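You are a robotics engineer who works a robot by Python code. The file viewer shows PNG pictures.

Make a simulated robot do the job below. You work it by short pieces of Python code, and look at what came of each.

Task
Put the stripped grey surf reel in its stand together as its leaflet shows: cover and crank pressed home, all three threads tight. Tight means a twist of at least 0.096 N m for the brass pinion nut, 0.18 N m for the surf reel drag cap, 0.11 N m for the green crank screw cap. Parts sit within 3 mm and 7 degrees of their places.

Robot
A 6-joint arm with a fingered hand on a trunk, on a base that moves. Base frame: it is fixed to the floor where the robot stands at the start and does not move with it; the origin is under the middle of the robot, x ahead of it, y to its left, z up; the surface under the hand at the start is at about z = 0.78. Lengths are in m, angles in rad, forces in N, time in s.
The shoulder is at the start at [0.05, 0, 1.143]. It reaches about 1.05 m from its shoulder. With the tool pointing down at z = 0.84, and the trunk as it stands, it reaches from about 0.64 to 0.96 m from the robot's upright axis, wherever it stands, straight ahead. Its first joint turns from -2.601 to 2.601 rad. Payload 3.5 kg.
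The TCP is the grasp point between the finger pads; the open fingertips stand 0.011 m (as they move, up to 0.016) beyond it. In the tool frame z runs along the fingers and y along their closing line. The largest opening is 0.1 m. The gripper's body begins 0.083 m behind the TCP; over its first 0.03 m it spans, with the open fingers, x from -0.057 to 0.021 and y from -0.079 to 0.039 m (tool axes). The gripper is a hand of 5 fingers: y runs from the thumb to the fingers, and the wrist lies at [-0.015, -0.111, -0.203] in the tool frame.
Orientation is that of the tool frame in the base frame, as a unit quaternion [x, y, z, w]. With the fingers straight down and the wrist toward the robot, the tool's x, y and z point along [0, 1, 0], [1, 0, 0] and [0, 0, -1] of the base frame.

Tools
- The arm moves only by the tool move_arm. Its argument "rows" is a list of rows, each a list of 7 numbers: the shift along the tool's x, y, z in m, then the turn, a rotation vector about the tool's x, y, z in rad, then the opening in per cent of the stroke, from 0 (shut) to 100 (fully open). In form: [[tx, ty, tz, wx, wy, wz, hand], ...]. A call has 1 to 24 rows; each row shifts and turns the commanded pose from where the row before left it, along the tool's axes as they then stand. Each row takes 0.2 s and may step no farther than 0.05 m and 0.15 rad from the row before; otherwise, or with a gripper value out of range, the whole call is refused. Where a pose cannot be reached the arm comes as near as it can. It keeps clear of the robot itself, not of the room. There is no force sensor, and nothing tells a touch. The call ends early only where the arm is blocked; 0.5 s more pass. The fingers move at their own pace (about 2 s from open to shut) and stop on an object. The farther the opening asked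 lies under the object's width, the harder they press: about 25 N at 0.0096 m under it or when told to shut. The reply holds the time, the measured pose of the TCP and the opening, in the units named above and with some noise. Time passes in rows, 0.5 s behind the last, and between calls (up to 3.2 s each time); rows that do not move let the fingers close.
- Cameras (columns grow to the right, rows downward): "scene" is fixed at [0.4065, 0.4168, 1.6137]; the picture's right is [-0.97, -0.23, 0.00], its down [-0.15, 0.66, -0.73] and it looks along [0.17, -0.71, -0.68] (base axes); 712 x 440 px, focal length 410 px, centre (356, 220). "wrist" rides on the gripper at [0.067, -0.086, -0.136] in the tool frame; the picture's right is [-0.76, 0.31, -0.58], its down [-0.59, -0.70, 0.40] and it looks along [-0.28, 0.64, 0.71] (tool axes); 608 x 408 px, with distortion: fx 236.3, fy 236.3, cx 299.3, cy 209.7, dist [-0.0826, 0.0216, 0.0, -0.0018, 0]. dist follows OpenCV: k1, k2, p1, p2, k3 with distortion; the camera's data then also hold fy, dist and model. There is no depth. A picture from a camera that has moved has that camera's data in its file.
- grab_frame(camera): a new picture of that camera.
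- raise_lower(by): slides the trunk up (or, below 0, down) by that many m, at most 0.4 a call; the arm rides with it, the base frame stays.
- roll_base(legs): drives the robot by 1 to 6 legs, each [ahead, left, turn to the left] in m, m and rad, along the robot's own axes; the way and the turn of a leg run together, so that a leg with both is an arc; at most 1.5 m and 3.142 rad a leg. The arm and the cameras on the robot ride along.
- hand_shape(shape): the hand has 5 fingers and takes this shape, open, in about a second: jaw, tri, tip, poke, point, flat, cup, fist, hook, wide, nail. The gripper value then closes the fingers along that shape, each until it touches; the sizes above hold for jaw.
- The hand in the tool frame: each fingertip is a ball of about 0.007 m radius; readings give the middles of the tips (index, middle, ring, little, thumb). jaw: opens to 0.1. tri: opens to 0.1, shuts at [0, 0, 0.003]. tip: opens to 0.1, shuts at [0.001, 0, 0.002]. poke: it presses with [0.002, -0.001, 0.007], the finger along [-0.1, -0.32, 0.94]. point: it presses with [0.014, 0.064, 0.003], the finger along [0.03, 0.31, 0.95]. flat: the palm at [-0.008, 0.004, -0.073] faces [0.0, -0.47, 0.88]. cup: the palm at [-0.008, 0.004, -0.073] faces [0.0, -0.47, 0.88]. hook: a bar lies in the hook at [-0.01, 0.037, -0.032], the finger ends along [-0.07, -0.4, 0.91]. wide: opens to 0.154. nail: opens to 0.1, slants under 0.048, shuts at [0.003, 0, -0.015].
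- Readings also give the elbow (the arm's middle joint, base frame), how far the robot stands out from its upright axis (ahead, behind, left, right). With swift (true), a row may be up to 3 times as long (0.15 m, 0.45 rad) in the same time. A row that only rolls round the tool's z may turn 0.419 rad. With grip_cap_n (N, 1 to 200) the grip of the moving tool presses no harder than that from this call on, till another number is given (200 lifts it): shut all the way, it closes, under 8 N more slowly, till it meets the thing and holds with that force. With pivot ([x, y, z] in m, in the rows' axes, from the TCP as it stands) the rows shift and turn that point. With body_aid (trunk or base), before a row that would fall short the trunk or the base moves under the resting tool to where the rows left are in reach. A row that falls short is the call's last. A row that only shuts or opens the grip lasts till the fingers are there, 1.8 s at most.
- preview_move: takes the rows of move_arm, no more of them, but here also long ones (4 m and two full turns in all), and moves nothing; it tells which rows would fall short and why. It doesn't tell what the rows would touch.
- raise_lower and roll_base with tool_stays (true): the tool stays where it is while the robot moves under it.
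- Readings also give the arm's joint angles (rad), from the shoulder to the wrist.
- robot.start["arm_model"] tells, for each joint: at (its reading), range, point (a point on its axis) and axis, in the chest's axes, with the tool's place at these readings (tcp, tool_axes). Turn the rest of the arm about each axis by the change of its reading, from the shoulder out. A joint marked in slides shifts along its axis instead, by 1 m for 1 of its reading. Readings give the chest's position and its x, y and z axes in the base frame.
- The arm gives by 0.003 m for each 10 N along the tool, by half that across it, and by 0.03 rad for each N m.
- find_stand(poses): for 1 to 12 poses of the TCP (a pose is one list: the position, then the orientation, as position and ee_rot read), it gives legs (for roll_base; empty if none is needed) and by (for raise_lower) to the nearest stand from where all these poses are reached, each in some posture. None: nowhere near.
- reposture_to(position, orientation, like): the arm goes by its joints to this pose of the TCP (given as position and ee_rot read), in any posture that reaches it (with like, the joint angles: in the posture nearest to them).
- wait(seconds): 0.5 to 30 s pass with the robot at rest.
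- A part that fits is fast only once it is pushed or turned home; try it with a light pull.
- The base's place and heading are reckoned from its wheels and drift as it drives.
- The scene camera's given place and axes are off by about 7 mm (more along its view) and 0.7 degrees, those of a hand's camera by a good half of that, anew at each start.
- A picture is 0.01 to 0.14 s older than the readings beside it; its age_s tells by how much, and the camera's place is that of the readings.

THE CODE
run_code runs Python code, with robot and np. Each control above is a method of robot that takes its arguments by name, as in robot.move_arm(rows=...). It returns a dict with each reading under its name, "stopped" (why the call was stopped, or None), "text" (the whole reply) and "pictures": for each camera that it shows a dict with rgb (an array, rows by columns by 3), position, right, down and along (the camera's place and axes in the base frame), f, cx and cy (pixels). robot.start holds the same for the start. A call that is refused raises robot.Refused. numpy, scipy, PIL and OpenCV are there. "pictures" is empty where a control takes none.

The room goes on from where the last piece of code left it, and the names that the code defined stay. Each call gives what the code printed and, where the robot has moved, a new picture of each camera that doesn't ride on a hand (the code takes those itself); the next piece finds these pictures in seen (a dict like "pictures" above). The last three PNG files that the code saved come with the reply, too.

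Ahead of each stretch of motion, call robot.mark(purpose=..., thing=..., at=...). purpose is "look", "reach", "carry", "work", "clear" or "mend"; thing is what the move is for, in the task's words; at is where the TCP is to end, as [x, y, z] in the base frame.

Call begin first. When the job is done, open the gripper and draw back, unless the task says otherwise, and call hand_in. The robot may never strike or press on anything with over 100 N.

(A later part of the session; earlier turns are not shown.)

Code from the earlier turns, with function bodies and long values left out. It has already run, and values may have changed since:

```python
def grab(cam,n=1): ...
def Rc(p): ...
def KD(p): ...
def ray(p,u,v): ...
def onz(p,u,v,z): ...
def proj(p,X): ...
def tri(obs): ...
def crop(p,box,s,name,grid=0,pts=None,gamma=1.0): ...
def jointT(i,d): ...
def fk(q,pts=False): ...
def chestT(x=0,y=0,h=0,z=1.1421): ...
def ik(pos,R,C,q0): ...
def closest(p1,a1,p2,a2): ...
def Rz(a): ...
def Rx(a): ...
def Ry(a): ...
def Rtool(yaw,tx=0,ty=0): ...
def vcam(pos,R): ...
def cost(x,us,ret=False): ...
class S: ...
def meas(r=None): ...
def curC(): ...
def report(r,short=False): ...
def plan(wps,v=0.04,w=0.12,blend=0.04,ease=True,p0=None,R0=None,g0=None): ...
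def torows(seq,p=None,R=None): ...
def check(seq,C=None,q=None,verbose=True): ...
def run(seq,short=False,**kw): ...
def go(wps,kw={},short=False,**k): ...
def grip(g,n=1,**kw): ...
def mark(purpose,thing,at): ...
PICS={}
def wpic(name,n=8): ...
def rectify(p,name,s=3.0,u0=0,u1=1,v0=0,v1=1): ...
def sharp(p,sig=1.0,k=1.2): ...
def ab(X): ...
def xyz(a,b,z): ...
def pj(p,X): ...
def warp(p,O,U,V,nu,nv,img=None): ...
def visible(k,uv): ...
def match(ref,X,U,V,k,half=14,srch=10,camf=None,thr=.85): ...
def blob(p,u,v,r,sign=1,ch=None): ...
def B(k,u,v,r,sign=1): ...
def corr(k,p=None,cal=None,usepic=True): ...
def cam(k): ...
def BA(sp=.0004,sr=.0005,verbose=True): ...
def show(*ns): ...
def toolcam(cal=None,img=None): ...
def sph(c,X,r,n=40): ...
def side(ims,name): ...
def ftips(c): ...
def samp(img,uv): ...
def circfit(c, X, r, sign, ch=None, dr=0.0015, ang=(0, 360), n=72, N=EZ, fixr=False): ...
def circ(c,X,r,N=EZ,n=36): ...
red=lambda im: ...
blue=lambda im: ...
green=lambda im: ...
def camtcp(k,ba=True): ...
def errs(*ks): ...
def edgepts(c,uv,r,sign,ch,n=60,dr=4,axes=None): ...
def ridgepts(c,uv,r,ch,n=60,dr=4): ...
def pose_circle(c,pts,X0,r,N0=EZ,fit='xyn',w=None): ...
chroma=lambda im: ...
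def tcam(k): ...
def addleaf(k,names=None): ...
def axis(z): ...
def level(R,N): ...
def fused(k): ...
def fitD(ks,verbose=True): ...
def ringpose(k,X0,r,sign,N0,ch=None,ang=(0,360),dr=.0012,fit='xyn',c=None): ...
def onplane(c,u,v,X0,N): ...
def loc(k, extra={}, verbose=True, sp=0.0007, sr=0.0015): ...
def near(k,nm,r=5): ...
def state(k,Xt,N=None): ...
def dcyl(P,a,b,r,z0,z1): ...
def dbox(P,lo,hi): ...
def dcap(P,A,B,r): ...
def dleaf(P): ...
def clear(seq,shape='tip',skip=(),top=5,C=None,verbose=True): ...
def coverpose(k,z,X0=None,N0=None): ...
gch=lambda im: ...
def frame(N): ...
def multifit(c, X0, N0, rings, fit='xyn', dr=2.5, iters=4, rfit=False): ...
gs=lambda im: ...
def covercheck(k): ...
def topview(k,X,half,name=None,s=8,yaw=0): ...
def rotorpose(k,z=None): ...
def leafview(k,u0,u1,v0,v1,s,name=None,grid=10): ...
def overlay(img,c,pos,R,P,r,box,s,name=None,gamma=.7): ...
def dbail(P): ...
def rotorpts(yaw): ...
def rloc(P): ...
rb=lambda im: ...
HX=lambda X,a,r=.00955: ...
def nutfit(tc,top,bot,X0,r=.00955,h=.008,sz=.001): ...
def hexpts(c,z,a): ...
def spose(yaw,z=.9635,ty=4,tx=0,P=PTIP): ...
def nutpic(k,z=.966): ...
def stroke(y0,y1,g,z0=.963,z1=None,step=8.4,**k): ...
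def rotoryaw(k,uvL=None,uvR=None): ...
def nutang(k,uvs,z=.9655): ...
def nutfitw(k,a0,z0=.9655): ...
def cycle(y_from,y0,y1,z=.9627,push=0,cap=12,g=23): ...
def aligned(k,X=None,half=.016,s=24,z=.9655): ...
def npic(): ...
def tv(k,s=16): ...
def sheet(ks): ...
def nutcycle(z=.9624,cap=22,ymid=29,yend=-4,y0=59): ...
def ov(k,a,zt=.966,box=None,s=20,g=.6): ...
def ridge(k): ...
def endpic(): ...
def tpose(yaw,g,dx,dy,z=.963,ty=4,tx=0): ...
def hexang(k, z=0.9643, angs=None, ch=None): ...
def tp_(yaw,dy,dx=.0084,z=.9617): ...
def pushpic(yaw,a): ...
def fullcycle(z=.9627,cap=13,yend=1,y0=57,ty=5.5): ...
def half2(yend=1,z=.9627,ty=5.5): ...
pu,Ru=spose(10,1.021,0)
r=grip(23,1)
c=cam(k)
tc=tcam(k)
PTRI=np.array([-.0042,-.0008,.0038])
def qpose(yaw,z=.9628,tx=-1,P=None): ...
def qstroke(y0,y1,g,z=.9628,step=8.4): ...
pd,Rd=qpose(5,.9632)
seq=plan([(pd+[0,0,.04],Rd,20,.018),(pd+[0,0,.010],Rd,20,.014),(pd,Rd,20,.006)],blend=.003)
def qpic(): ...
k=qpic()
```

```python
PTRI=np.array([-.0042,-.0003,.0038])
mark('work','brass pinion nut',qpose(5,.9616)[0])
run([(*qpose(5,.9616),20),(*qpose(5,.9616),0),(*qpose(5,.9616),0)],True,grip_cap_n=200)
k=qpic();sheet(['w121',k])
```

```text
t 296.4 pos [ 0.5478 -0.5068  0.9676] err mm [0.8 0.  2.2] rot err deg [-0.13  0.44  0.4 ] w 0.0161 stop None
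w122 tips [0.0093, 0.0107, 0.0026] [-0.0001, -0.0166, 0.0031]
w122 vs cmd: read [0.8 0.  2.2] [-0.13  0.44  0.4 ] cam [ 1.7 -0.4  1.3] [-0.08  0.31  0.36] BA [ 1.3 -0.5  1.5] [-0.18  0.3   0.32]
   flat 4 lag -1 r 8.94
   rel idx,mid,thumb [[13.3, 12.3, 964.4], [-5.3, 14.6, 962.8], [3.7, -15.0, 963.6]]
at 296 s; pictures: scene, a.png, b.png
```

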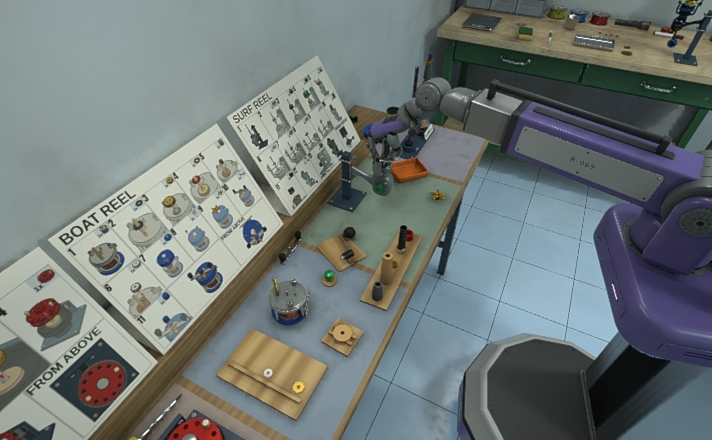

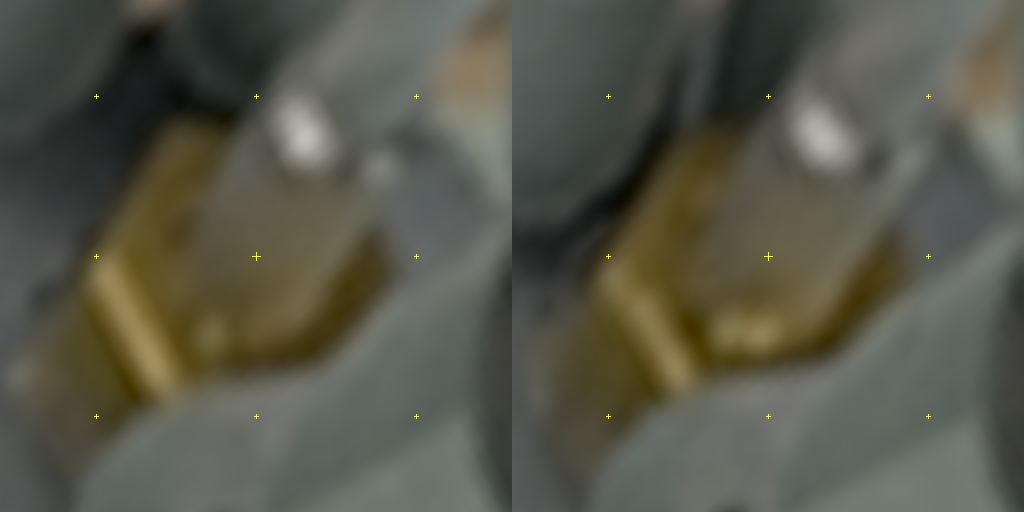

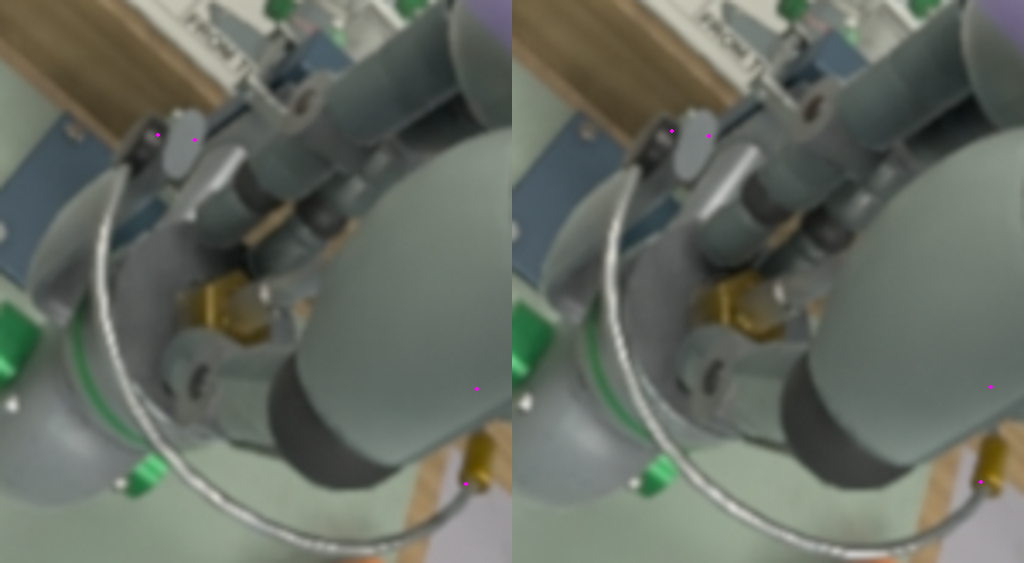

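```python
r=run([(*qpose(5,.9608),0),(*qpose(5,.9608),0),(*qpose(5,.9608),0)],True);print(r['fingertips'])
k=qpic();sheet(['w122',k])
```

```text
t 297.5 pos [ 0.5472 -0.5073  0.9661] err mm [ 0.2 -0.5  1.5] rot err deg [-0.13  0.44  0.4 ] w 0.0109 stop None
[[0.0069, 0.0069, 0.0019], [-0.0114, 0.0084, 0.0028], [-0.0228, -0.019, -0.0497], [-0.0311, -0.0171, -0.0575], [0.0035, -0.012, 0.0026]]
w123 tips [0.0069, 0.0069, 0.0019] [0.0035, -0.012, 0.0026]
w123 vs cmd: read [ 0.2 -0.5  1.5] [-0.13  0.44  0.4 ] cam [-0.3  1.2  1.8] [-0.18  0.36  0.36] BA [0.2 0.2 1.4] [-0.18  0.35  0.31]
   flat 38 lag -27 r 6.08
   rel idx,mid,thumb [[11.4, 7.3, 964.1], [-6.9, 8.9, 963.3], [7.8, -11.6, 963.2]]
at 298 s; pictures: scene, a.png, b.png
```

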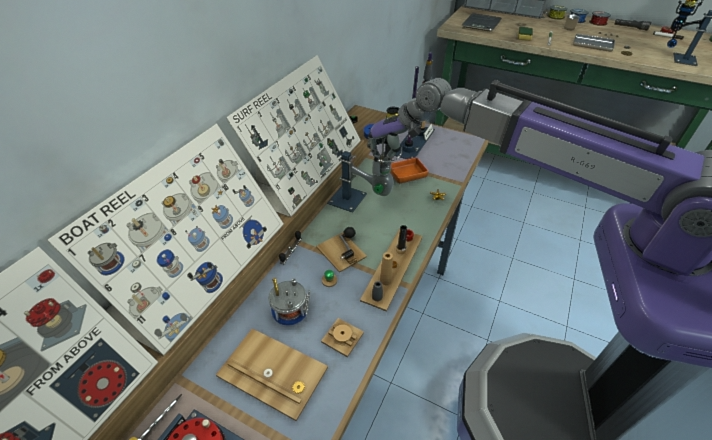

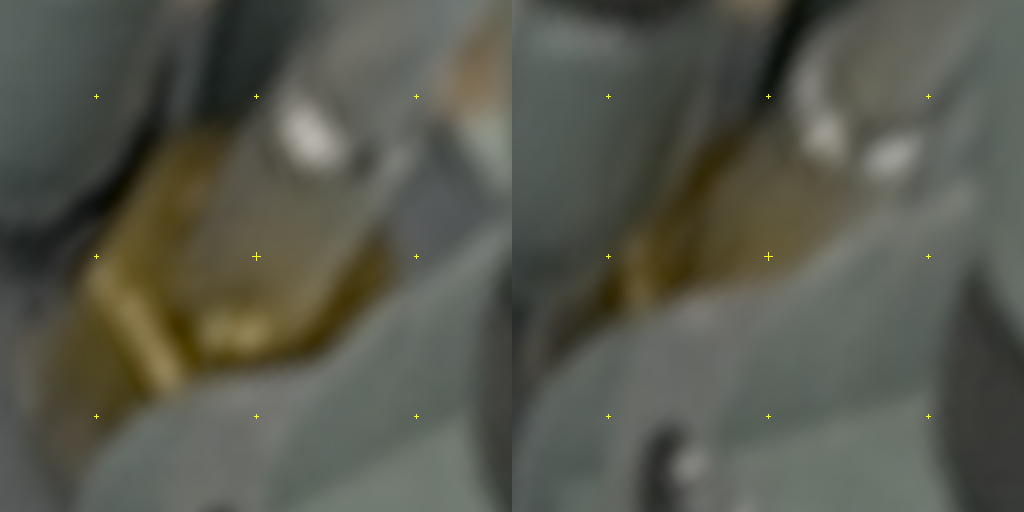

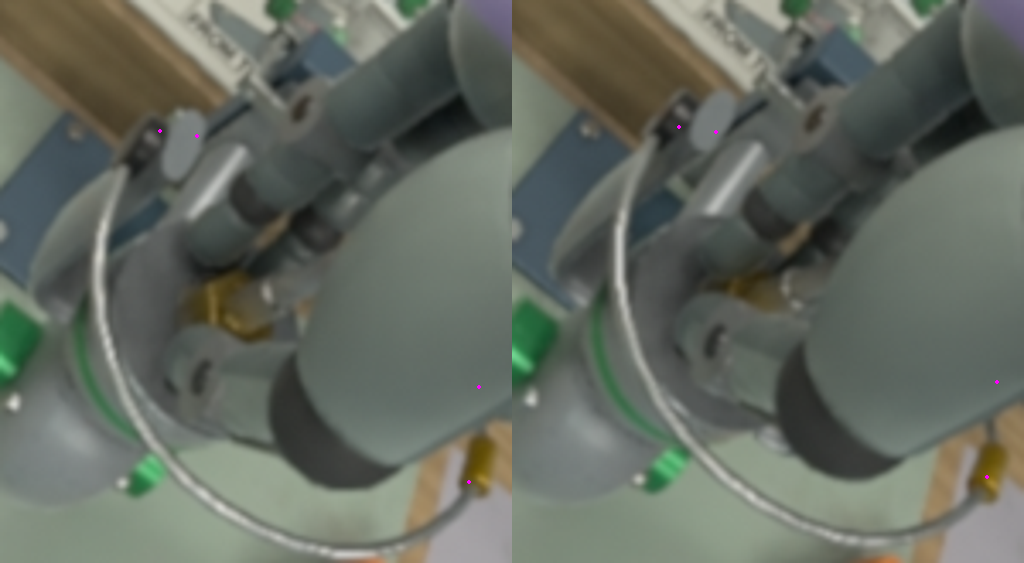

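```python
def qturn(y1,z=.9608):
    mark('work','brass pinion nut',qpose(y1,z)[0]);r=run(qstroke(S.yaw,y1,0,z,step=5.1),True);S.yaw=y1;print(r['fingertips']);return qpic()
k=qturn(-10);sheet(['w123',k])
```

```text
t 298.7 pos [ 0.5477 -0.5065  0.9672] err mm [-0.3  0.7  2.6] rot err deg [-0.33  0.16 -0.09] w 0.0102 stop None
[[0.0069, 0.0069, 0.0019], [-0.0084, 0.012, 0.0034], [-0.0228, -0.0199, -0.0539], [-0.0315, -0.0182, -0.0616], [0.0022, -0.013, 0.0017]]
w124 tips [0.0069, 0.0069, 0.0019] [0.0022, -0.013, 0.0017]
w124 vs cmd: read [-0.3  0.7  2.6] [-0.33  0.16 -0.09] cam [-0.3  1.7  1.6] [-0.3   0.06 -0.2 ] BA [0.3 1.3 1.6] [-0.36  0.08 -0.19]
   flat 36 lag -14 r 6.33
   rel idx,mid,thumb [[12.4, 6.9, 964.4], [-2.9, 12.0, 963.1], [7.8, -13.0, 964.3]]
at 299 s; pictures: scene, a.png, b.png
```

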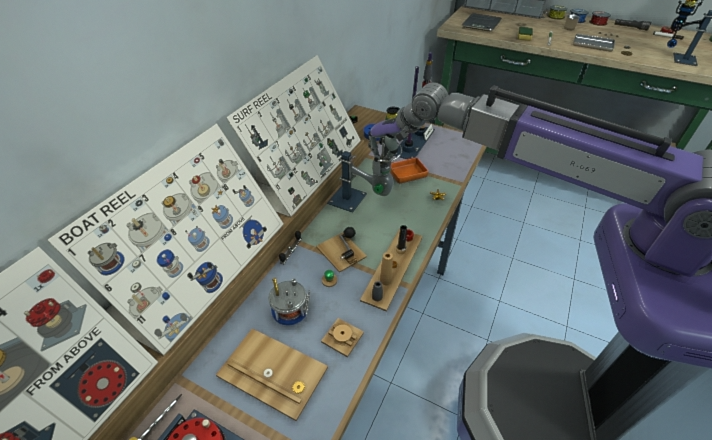

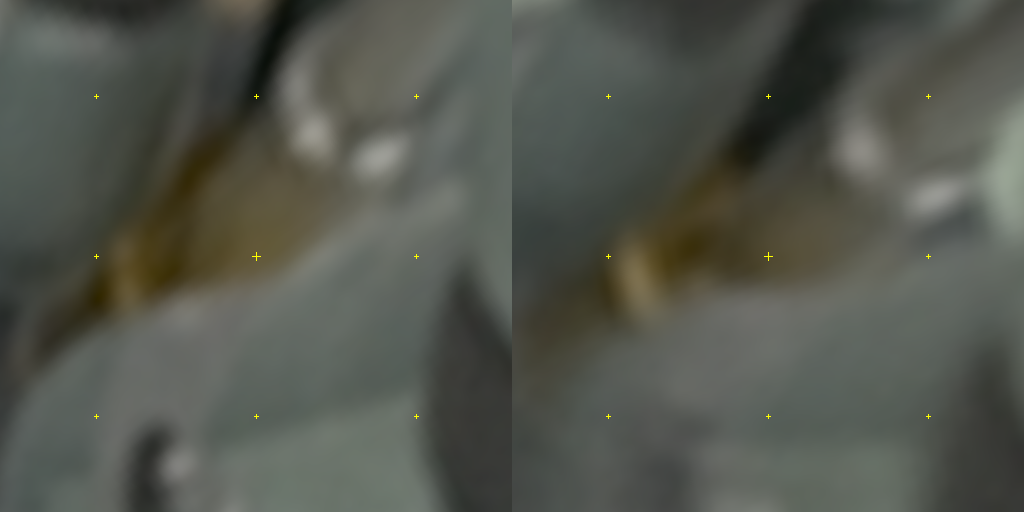

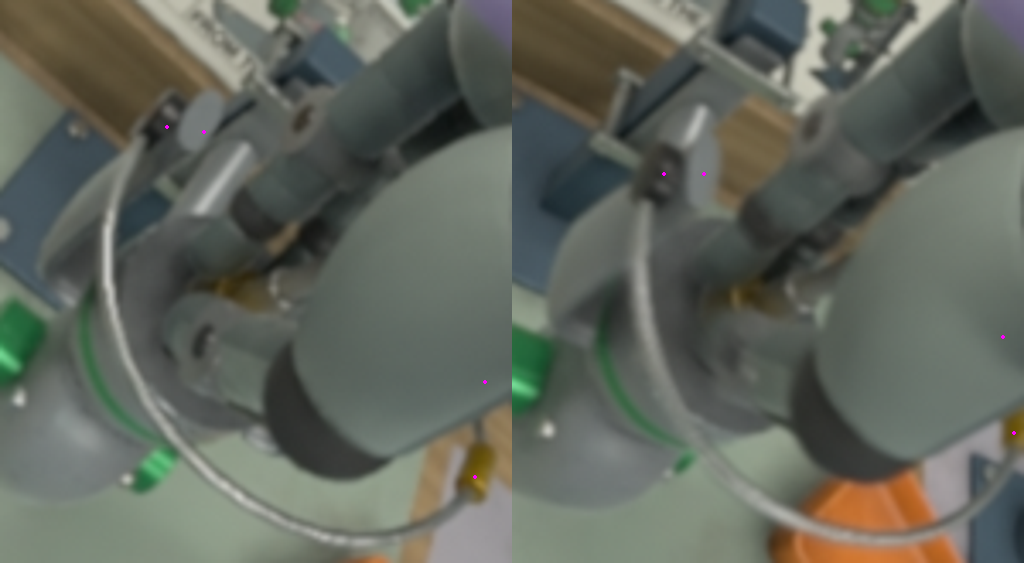

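```python
k=qturn(-20);k2=npic();loc(k2,verbose=False);sheet(['w123',k,k2])
```

```text
t 300.3 pos [ 0.55   -0.5056  0.9667] err mm [1.3 2.  2.1] rot err deg [-0.13 -0.06 -0.21] w 0.002 stop None
[[0.0057, -0.0011, 0.0001], [-0.009, 0.0097, 0.0036], [-0.0236, -0.0192, -0.056], [-0.0304, -0.0171, -0.0632], [-0.0001, -0.0101, 0.0018]]
w125 tips [0.0057, -0.0011, 0.0001] [-0.0001, -0.0101, 0.0018]
w125 vs cmd: read [1.3 2.  2.1] [-0.13 -0.06 -0.21] cam [0.7 1.1 2.3] [-0.17 -0.05 -0.17] BA [1.  2.6 2.3] [-0.18 -0.08 -0.13]
   flat 56 lag 16 r 6.44
   rel idx,mid,thumb [[12.6, -1.4, 966.8], [-2.1, 9.4, 963.5], [6.8, -10.4, 964.9]]
w126 tips [0.0057, -0.0011, 0.0001] [-0.0001, -0.0101, 0.0018]
at 300 s; pictures: scene, a.png, b.png
```

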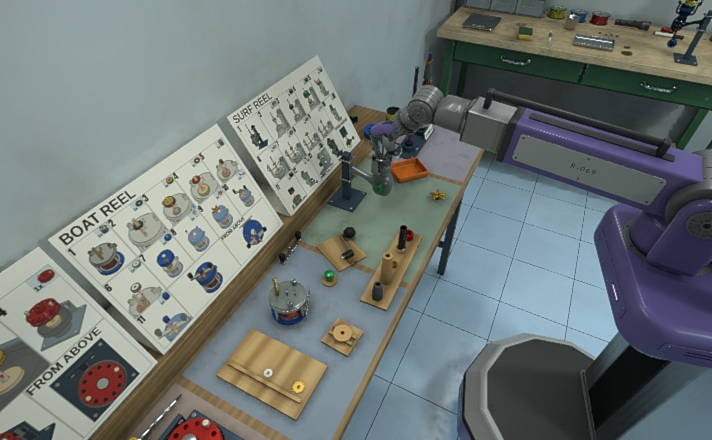

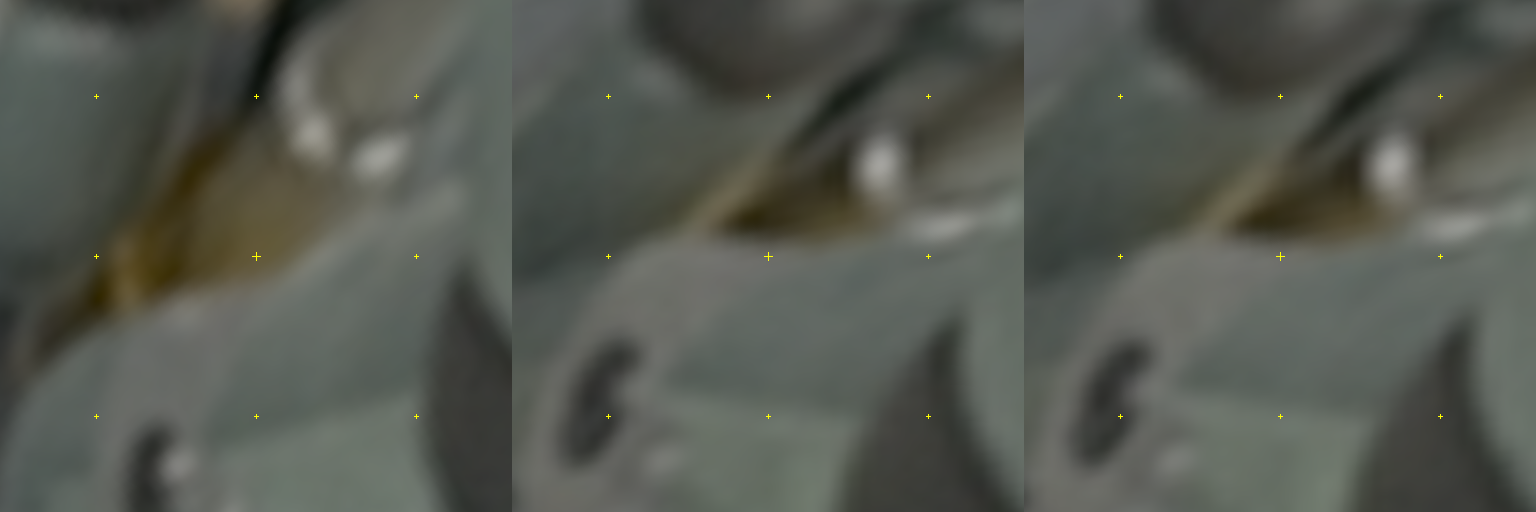

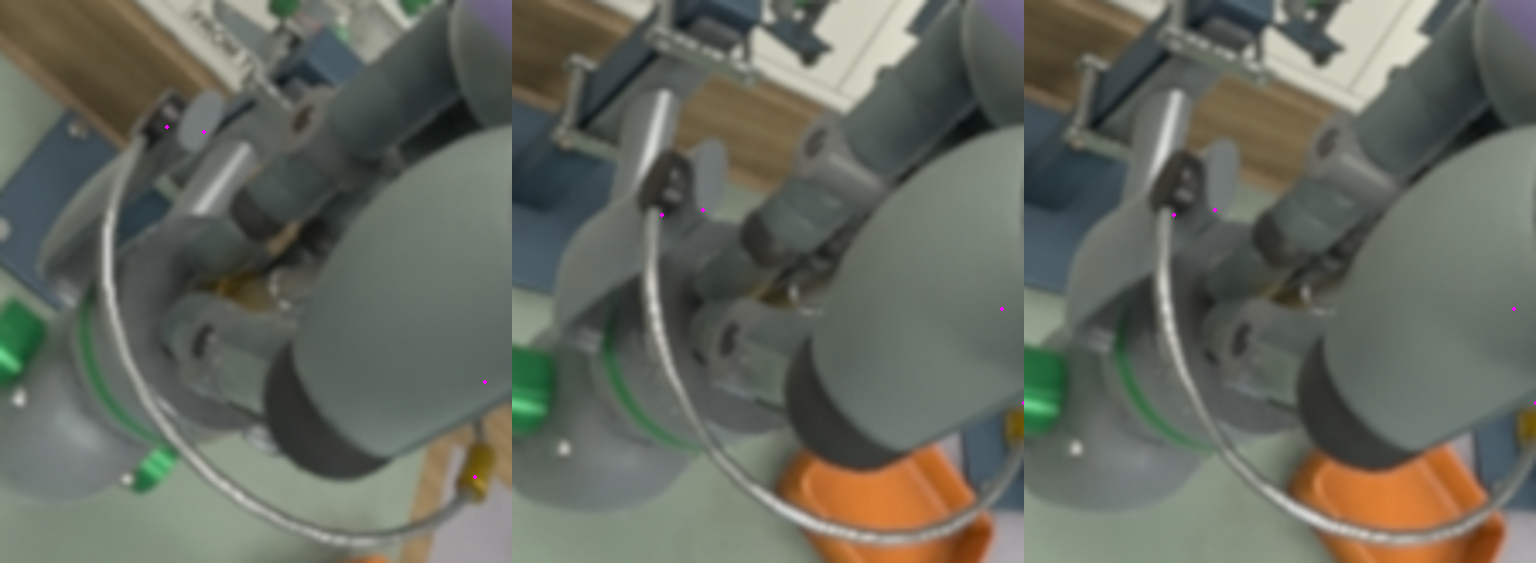

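```python
mark('work','brass pinion nut',qpose(-20,.962)[0])
r=run([(*qpose(-20,.9612),21),(*qpose(-20,.9612),21)],True);print(r['fingertips'])
k=qpic();sheet(['w121',k])
```

```text
t 302.3 pos [ 0.551  -0.5088  0.9657] err mm [ 2.3 -1.2  0.7] rot err deg [-0.13 -0.06 -0.21] w 0.0233 stop None
[[0.0092, 0.0161, 0.0051], [-0.0084, 0.0225, 0.0045], [-0.0232, -0.0165, -0.0412], [-0.0332, -0.0154, -0.0491], [0.0, -0.0206, 0.0021]]
w127 tips [0.0092, 0.0161, 0.0051] [0.0, -0.0206, 0.0021]
w127 vs cmd: read [ 2.3 -1.2  0.7] [-0.13 -0.06 -0.21] cam [ 1.4 -0.2  1.7] [-0.01 -0.04 -0.08] BA [ 1.7 -0.5  1.6] [-0.14 -0.04 -0.13]
   flat 3 lag 23 r 9.13
   rel idx,mid,thumb [[13.9, 18.2, 961.8], [-3.7, 24.5, 962.6], [4.8, -18.6, 964.1]]
at 302 s; pictures: scene, a.png, b.png
```

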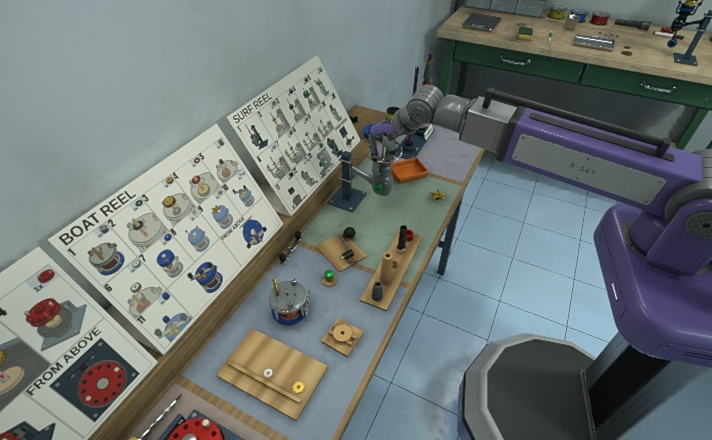

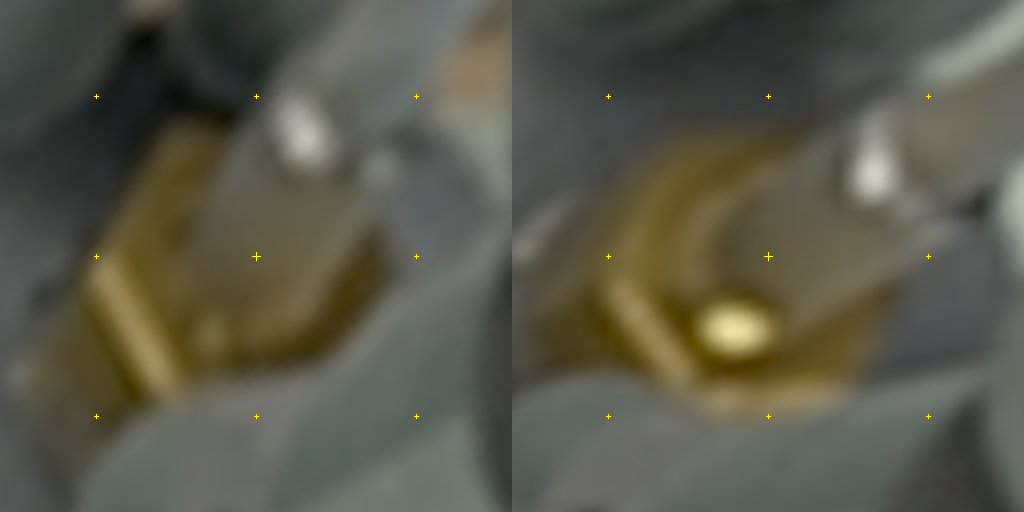

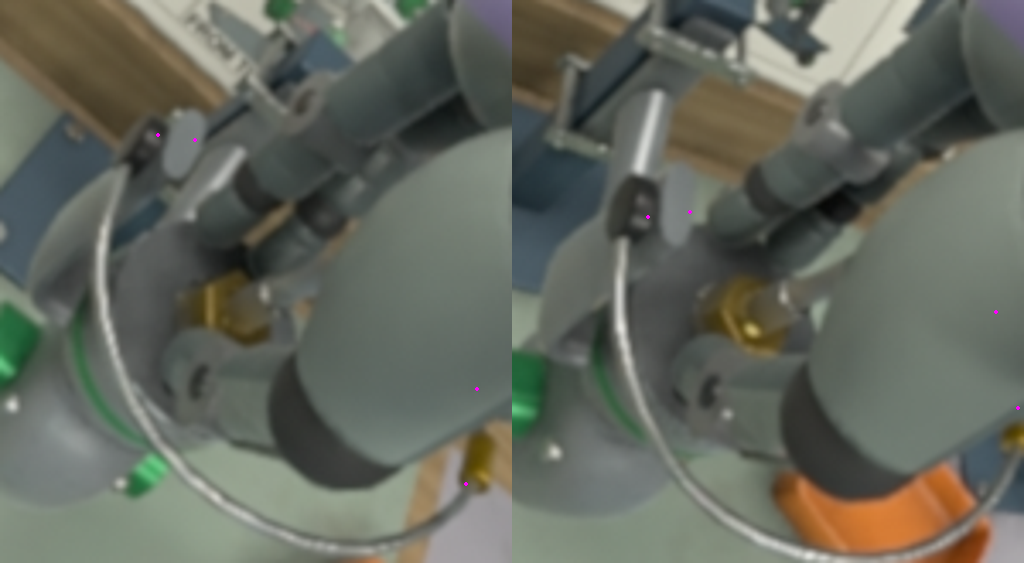

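```python
PTRI=np.array([-.0042,.0003,.0038])
mark('work','brass pinion nut',qpose(8,.9603)[0])
run(qstroke(-20,8,21,.9618)+[(*qpose(8,.9606),21)],True);S.yaw=8
k0=qpic()
r=run([(*qpose(8,.9604),0)]+[(*qpose(8,.9602),0)]*5,True);print(r['fingertips'])
k1=qpic()
r=run([(*qpose(8,.961),21),(*qpose(8,.961),21)],True)
k2=qpic();sheet([k0,k1,k2])
```

```text
t 303.6 pos [ 0.5481 -0.5074  0.9663] err mm [ 1.9 -0.7  1.9] rot err deg [-0.18  0.28  0.16] w 0.0215 stop None
w128 tips [0.0096, 0.0116, 0.0029] [0.0015, -0.018, 0.002]
w128 vs cmd: read [ 1.9 -0.7  1.9] [-0.18  0.28  0.16] cam [ 1.4 -2.   1.6] [-0.28  0.15  0.19] BA [ 1.7 -1.4  1.2] [-0.25  0.13  0.17]
   flat 11 lag 3 r 9.38
   rel idx,mid,thumb [[12.7, 13.1, 962.8], [-5.8, 23.8, 962.2], [4.5, -16.5, 963.3]]
t 305.2 pos [ 0.5471 -0.5062  0.9662] err mm [0.9 0.5 2.2] rot err deg [-0.11  0.03  0.25] w 0.0121 stop None
[[0.0093, 0.0051, 0.0008], [-0.0113, 0.0224, 0.0044], [-0.023, -0.0193, -0.0555], [-0.0321, -0.0171, -0.0614], [0.0005, -0.0143, 0.0028]]
w129 tips [0.0093, 0.0051, 0.0008] [0.0005, -0.0143, 0.0028]
w129 vs cmd: read [0.9 0.5 2.2] [-0.11  0.03  0.25] cam [0.  0.1 1.7] [-0.24  0.02  0.26] BA [0.9 0.1 1.5] [-0.26 -0.02  0.25]
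   flat 55 lag -13 r 7.62
   rel idx,mid,thumb [[13.7, 5.6, 964.7], [-6.8, 23.1, 961.6], [4.8, -13.7, 962.4]]
t 306.8 pos [ 0.548  -0.5065  0.9672] err mm [1.8 0.2 2.4] rot err deg [-0.02  0.27  0.08] w 0.024 stop None
w130 tips [0.0095, 0.0159, 0.0038] [0.0007, -0.0196, 0.0022]
w130 vs cmd: read [1.8 0.2 2.4] [-0.02  0.27  0.08] cam [ 0.7 -0.6  2.1] [-0.23  0.26  0.14] BA [ 1.3 -0.7  1.1] [-0.21  0.24  0.08]
   flat 18 lag 10 r 9.53
   rel idx,mid,thumb [[13.1, 16.9, 962.2], [-5.7, 24.4, 962.1], [4.3, -18.6, 963.4]]
at 307 s; pictures: scene, a.png, b.png
```

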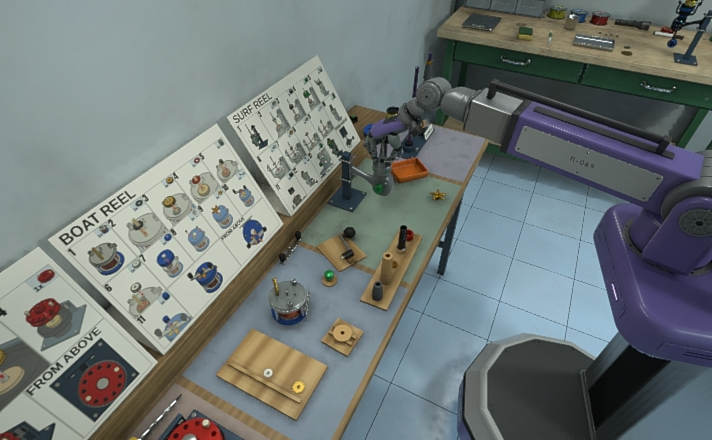

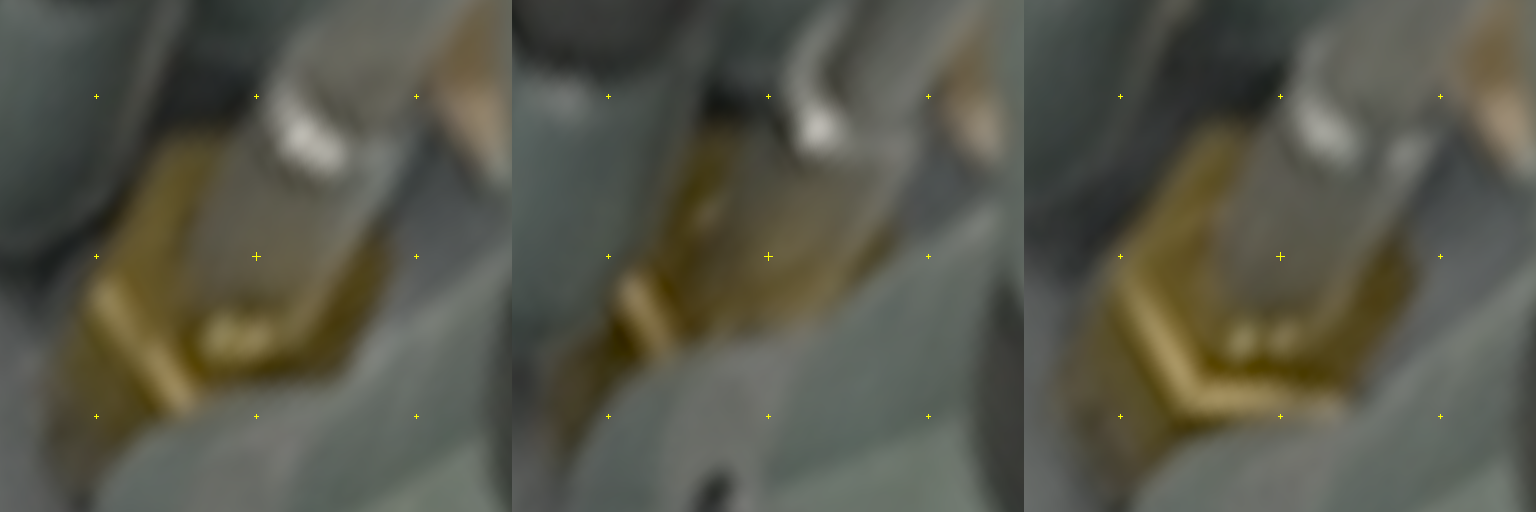

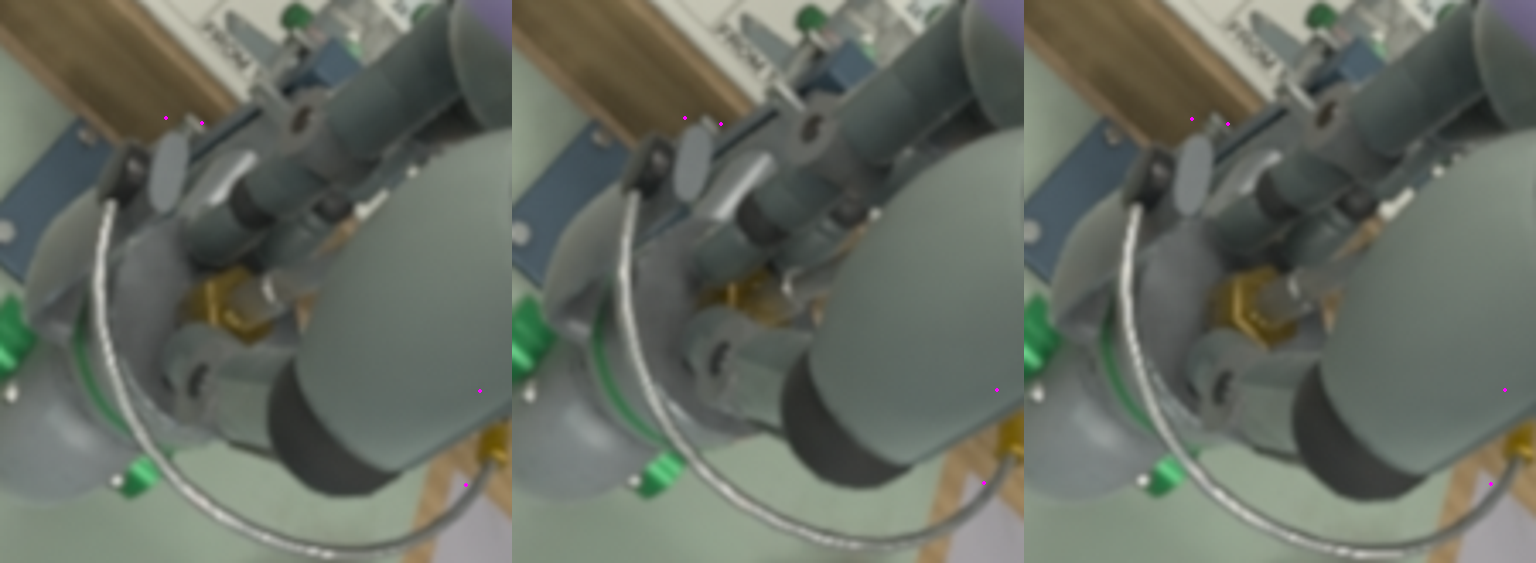

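```python
PTRI=np.array([-.0044,.0005,.0038])
mark('work','brass pinion nut',qpose(8,.9612)[0])
r=run([(*qpose(8,.9635),20),(*qpose(8,.9635),20),(*qpose(8,.9618),20),(*qpose(8,.9618),0)]+[(*qpose(8,.9612),0)]*4,True);print(r['fingertips'])
k1=qpic();sheet(['w128',k1])
```

```text
t 309.1 pos [ 0.5471 -0.5067  0.9667] err mm [ 1.1 -0.2  1.7] rot err deg [-0.02  0.27  0.08] w 0.0165 stop None
[[0.0083, 0.006, 0.0016], [-0.0083, 0.0213, 0.0035], [-0.0243, -0.0156, -0.0406], [-0.0327, -0.0162, -0.0487], [0.0002, -0.0177, 0.003]]
w131 tips [0.0083, 0.006, 0.0016] [0.0002, -0.0177, 0.003]
w131 vs cmd: read [ 1.1 -0.2  1.7] [-0.02  0.27  0.08] cam [ 1.  -0.3  2.2] [-0.22  0.27  0.15] BA [ 1.6 -0.4  1.2] [-0.2   0.24  0.1 ]
   flat 27 lag 19 r 9.81
   rel idx,mid,thumb [[12.5, 7.1, 964.7], [-4.1, 22.4, 963.0], [4.3, -16.6, 963.0]]
at 309 s; pictures: scene, a.png, b.png
```

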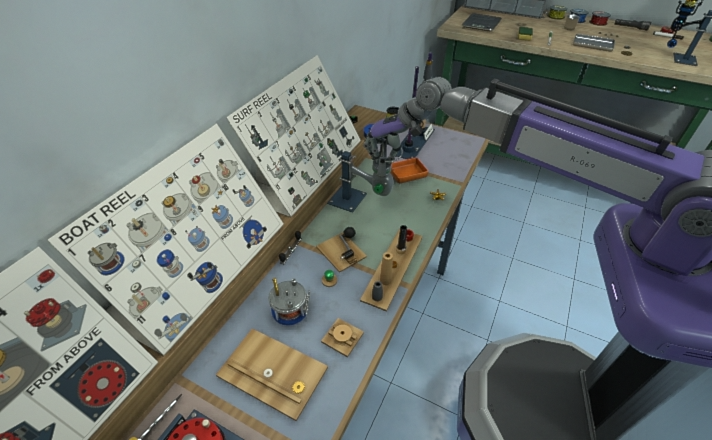

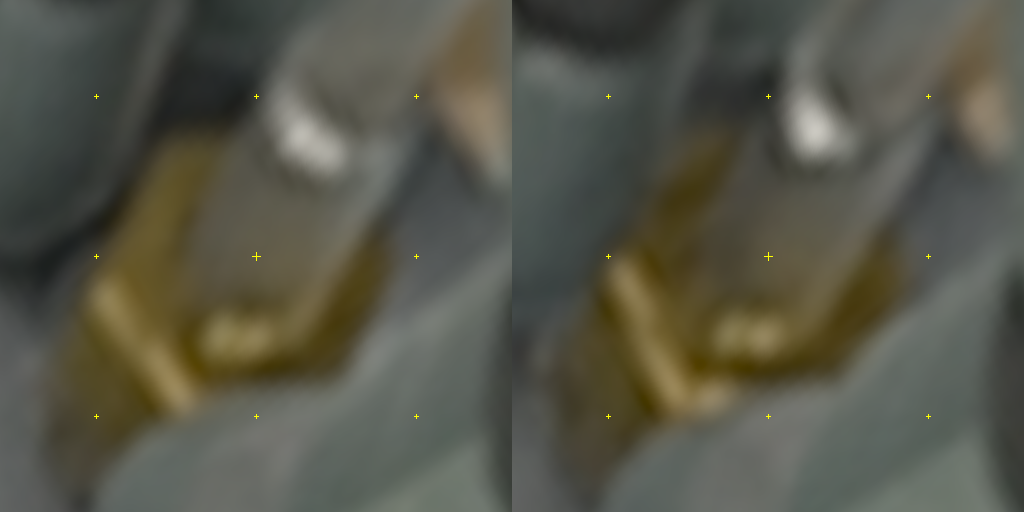

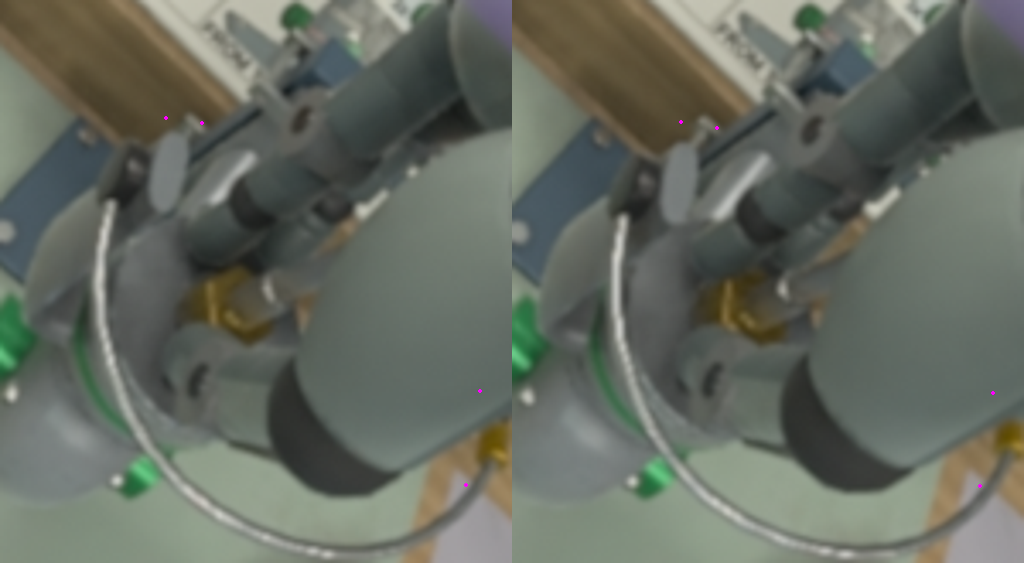

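```python
r=run([(*qpose(8,.9626),0)]*3,True);print(r['fingertips'])
k1=qpic();sheet(['w131',k1])
```

```text
t 310.3 pos [ 0.5497 -0.5015  0.9652] err mm [ 3.7  5.  -1.2] rot err deg [0.14 0.1  0.09] w 0.012 stop None
[[0.0051, 0.0005, 0.0006], [-0.0097, 0.02, 0.0033], [-0.0233, -0.0194, -0.0534], [-0.0316, -0.0176, -0.0614], [0.0056, -0.0068, 0.0]]
w132 tips [0.0051, 0.0005, 0.0006] [0.0056, -0.0068, 0.0]
w132 vs cmd: read [ 3.7  5.  -1.2] [0.14 0.1  0.09] cam [ 4.8  3.9 -1.9] [-0.01  0.14  0.31] BA [ 4.6  3.8 -1. ] [0.01 0.05 0.23]
   flat 52 lag -16 r 9.92
   rel idx,mid,thumb [[13.8, 4.1, 964.8], [-0.9, 23.7, 962.5], [14.3, -3.2, 965.3]]
at 311 s; pictures: scene, a.png, b.png
```

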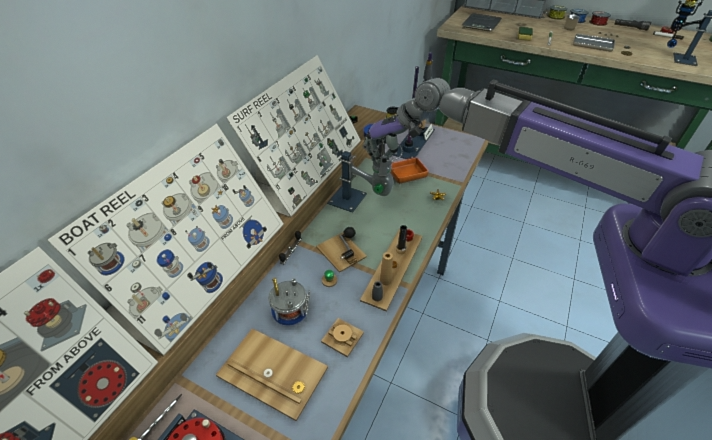

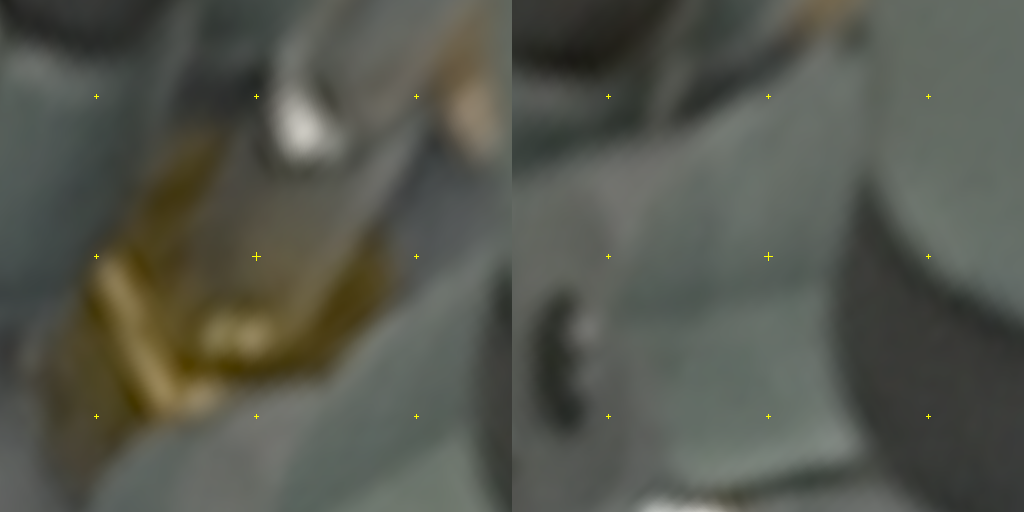

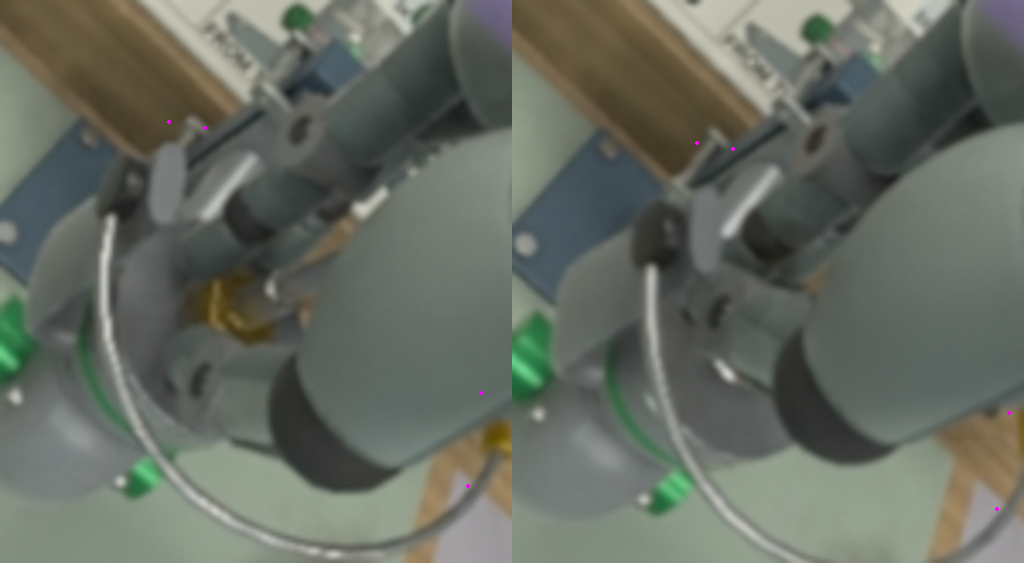

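```python
r=run([(*qpose(8,.9636),21),(*qpose(8,.9645),21),(*qpose(8,.9645),21)],True);print(r['fingertips'])
k1=qpic();sheet(['w121','w130',k1])
```

```text
t 312.1 pos [ 0.5473 -0.507   0.9688] err mm [ 1.3 -0.5  0.5] rot err deg [-0.18  0.28  0.08] w 0.021 stop None
[[0.0082, 0.0166, 0.0044], [-0.0092, 0.0168, 0.0035], [-0.0245, -0.0159, -0.0401], [-0.0325, -0.0155, -0.0491], [-0.0004, -0.0173, 0.0024]]
w133 tips [0.0082, 0.0166, 0.0044] [-0.0004, -0.0173, 0.0024]
w133 vs cmd: read [ 1.3 -0.5  0.5] [-0.18  0.28  0.08] cam [ 0.7 -1.2 -0.8] [-0.28  0.21  0.03] BA [ 1.4 -0.7 -1. ] [-0.23  0.19  0.07]
   flat 15 lag 7 r 9.73
   rel idx,mid,thumb [[12.0, 17.6, 963.1], [-5.4, 17.8, 964.1], [3.4, -16.3, 964.7]]
at 312 s; pictures: scene, a.png, b.png
```

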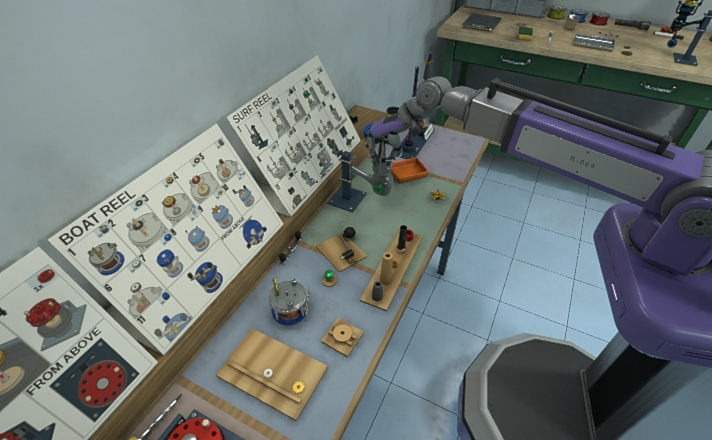

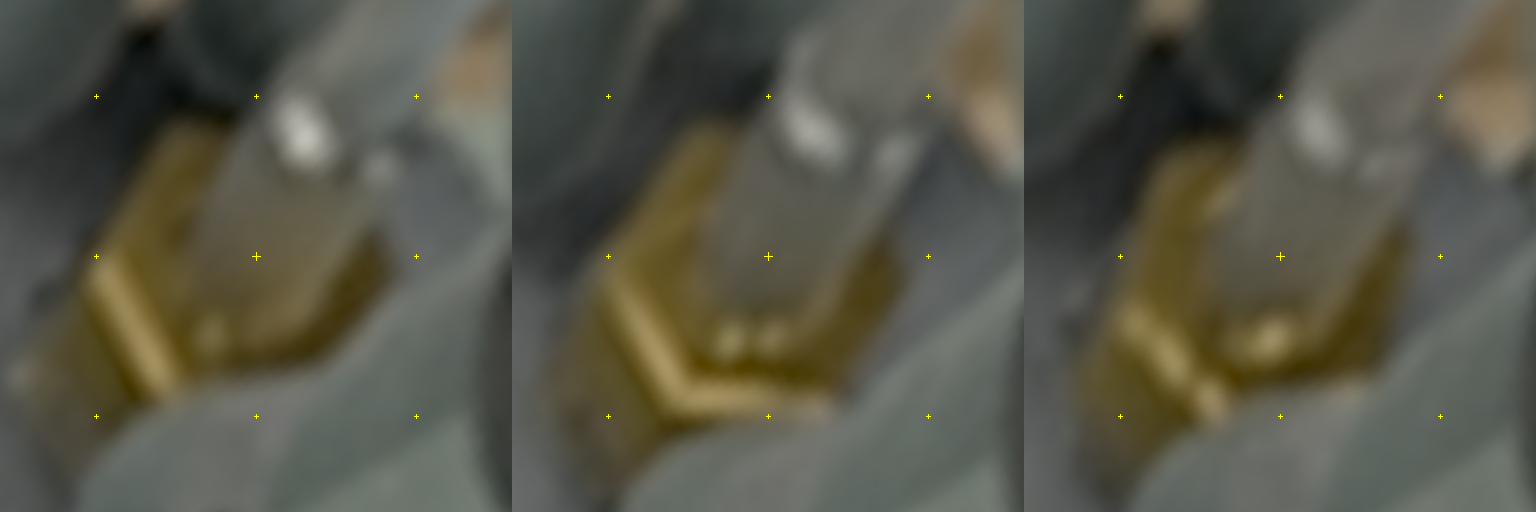

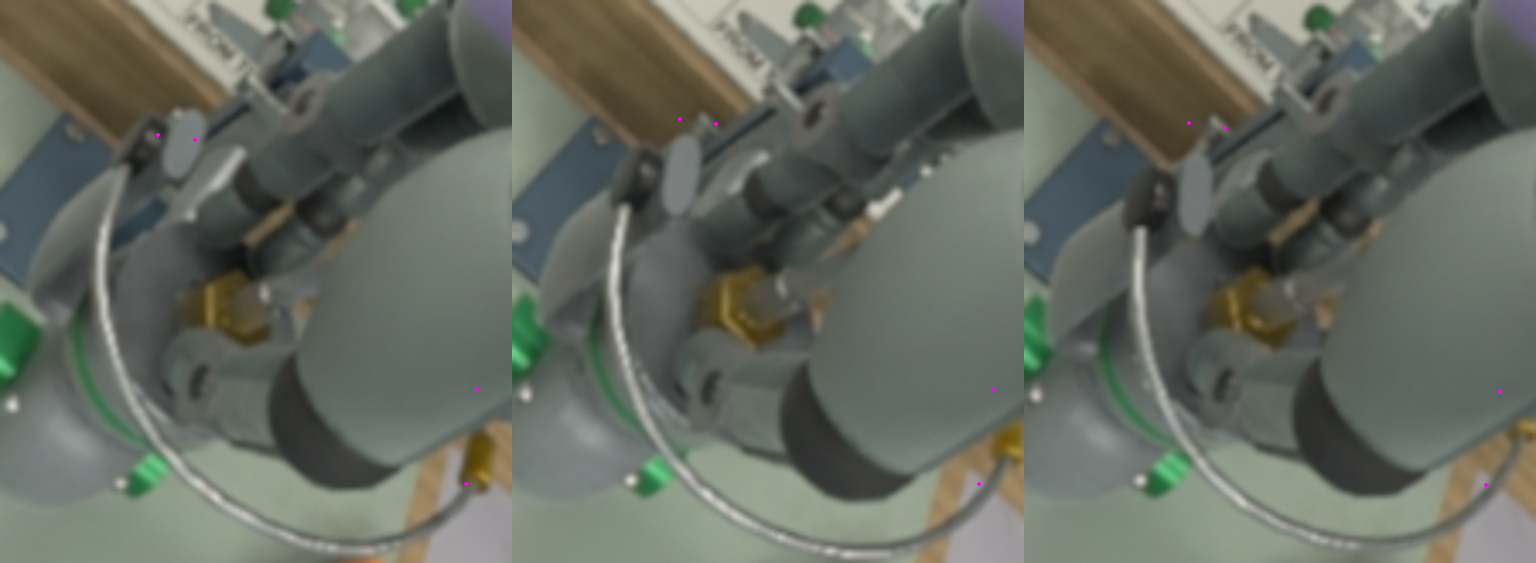

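```python
PTRI=np.array([0,-.001,.0038]);S.ry=24
def tricycle(y0,y1,z=.9622,cap=18,g=20):
    seq=[(*qpose(S.yaw,z+.0015),g)]+qstroke(S.yaw,y0,g,z+.0015)+[(*qpose(y0,z+.0005),0)]+[(*qpose(y0,z),0)]*2+qstroke(y0,y1,0,z)
    mark('work','brass pinion nut',seq[-1][0]);r=run(seq,True,grip_cap_n=cap);S.yaw=y1;print(r['fingertips'])
    if 'out of reach' in r['text']: print('SHORT',r['text']);raise Exception
    return qpic()
clear(qstroke(8,47,20,.9637),'tri',top=5)
k=tricycle(47,17);sheet(['w133',k])
```

```text
clear: disc 2(thumb@0), bail 2(thumb@4), armR 4(curled@4), shaft 5(thumb@0), armL 18(index@4)
t 316.0 pos [ 0.5473 -0.5129  0.9672] err mm [ 0.3 -2.   1.2] rot err deg [-0.28  0.26  0.24] w 0.003 stop None
[[0.0075, 0.0112, 0.0027], [-0.0106, -0.0088, -0.002], [-0.0227, -0.0186, -0.0527], [-0.0321, -0.0163, -0.0624], [-0.0012, -0.0125, 0.002]]
w134 tips [0.0075, 0.0112, 0.0027] [-0.0012, -0.0125, 0.002]
w134 vs cmd: read [ 0.3 -2.   1.2] [-0.28  0.26  0.24] cam [-0.7 -2.7  1.2] [-0.33  0.27  0.27] BA [-0.7 -2.5  1. ] [-0.3   0.26  0.25]
   flat 38 lag 21 r 9.75
   rel idx,mid,thumb [[5.1, 11.3, 964.4], [-13.1, -8.7, 969.0], [-3.7, -12.4, 964.9]]
at 316 s; pictures: scene, a.png, b.png
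```

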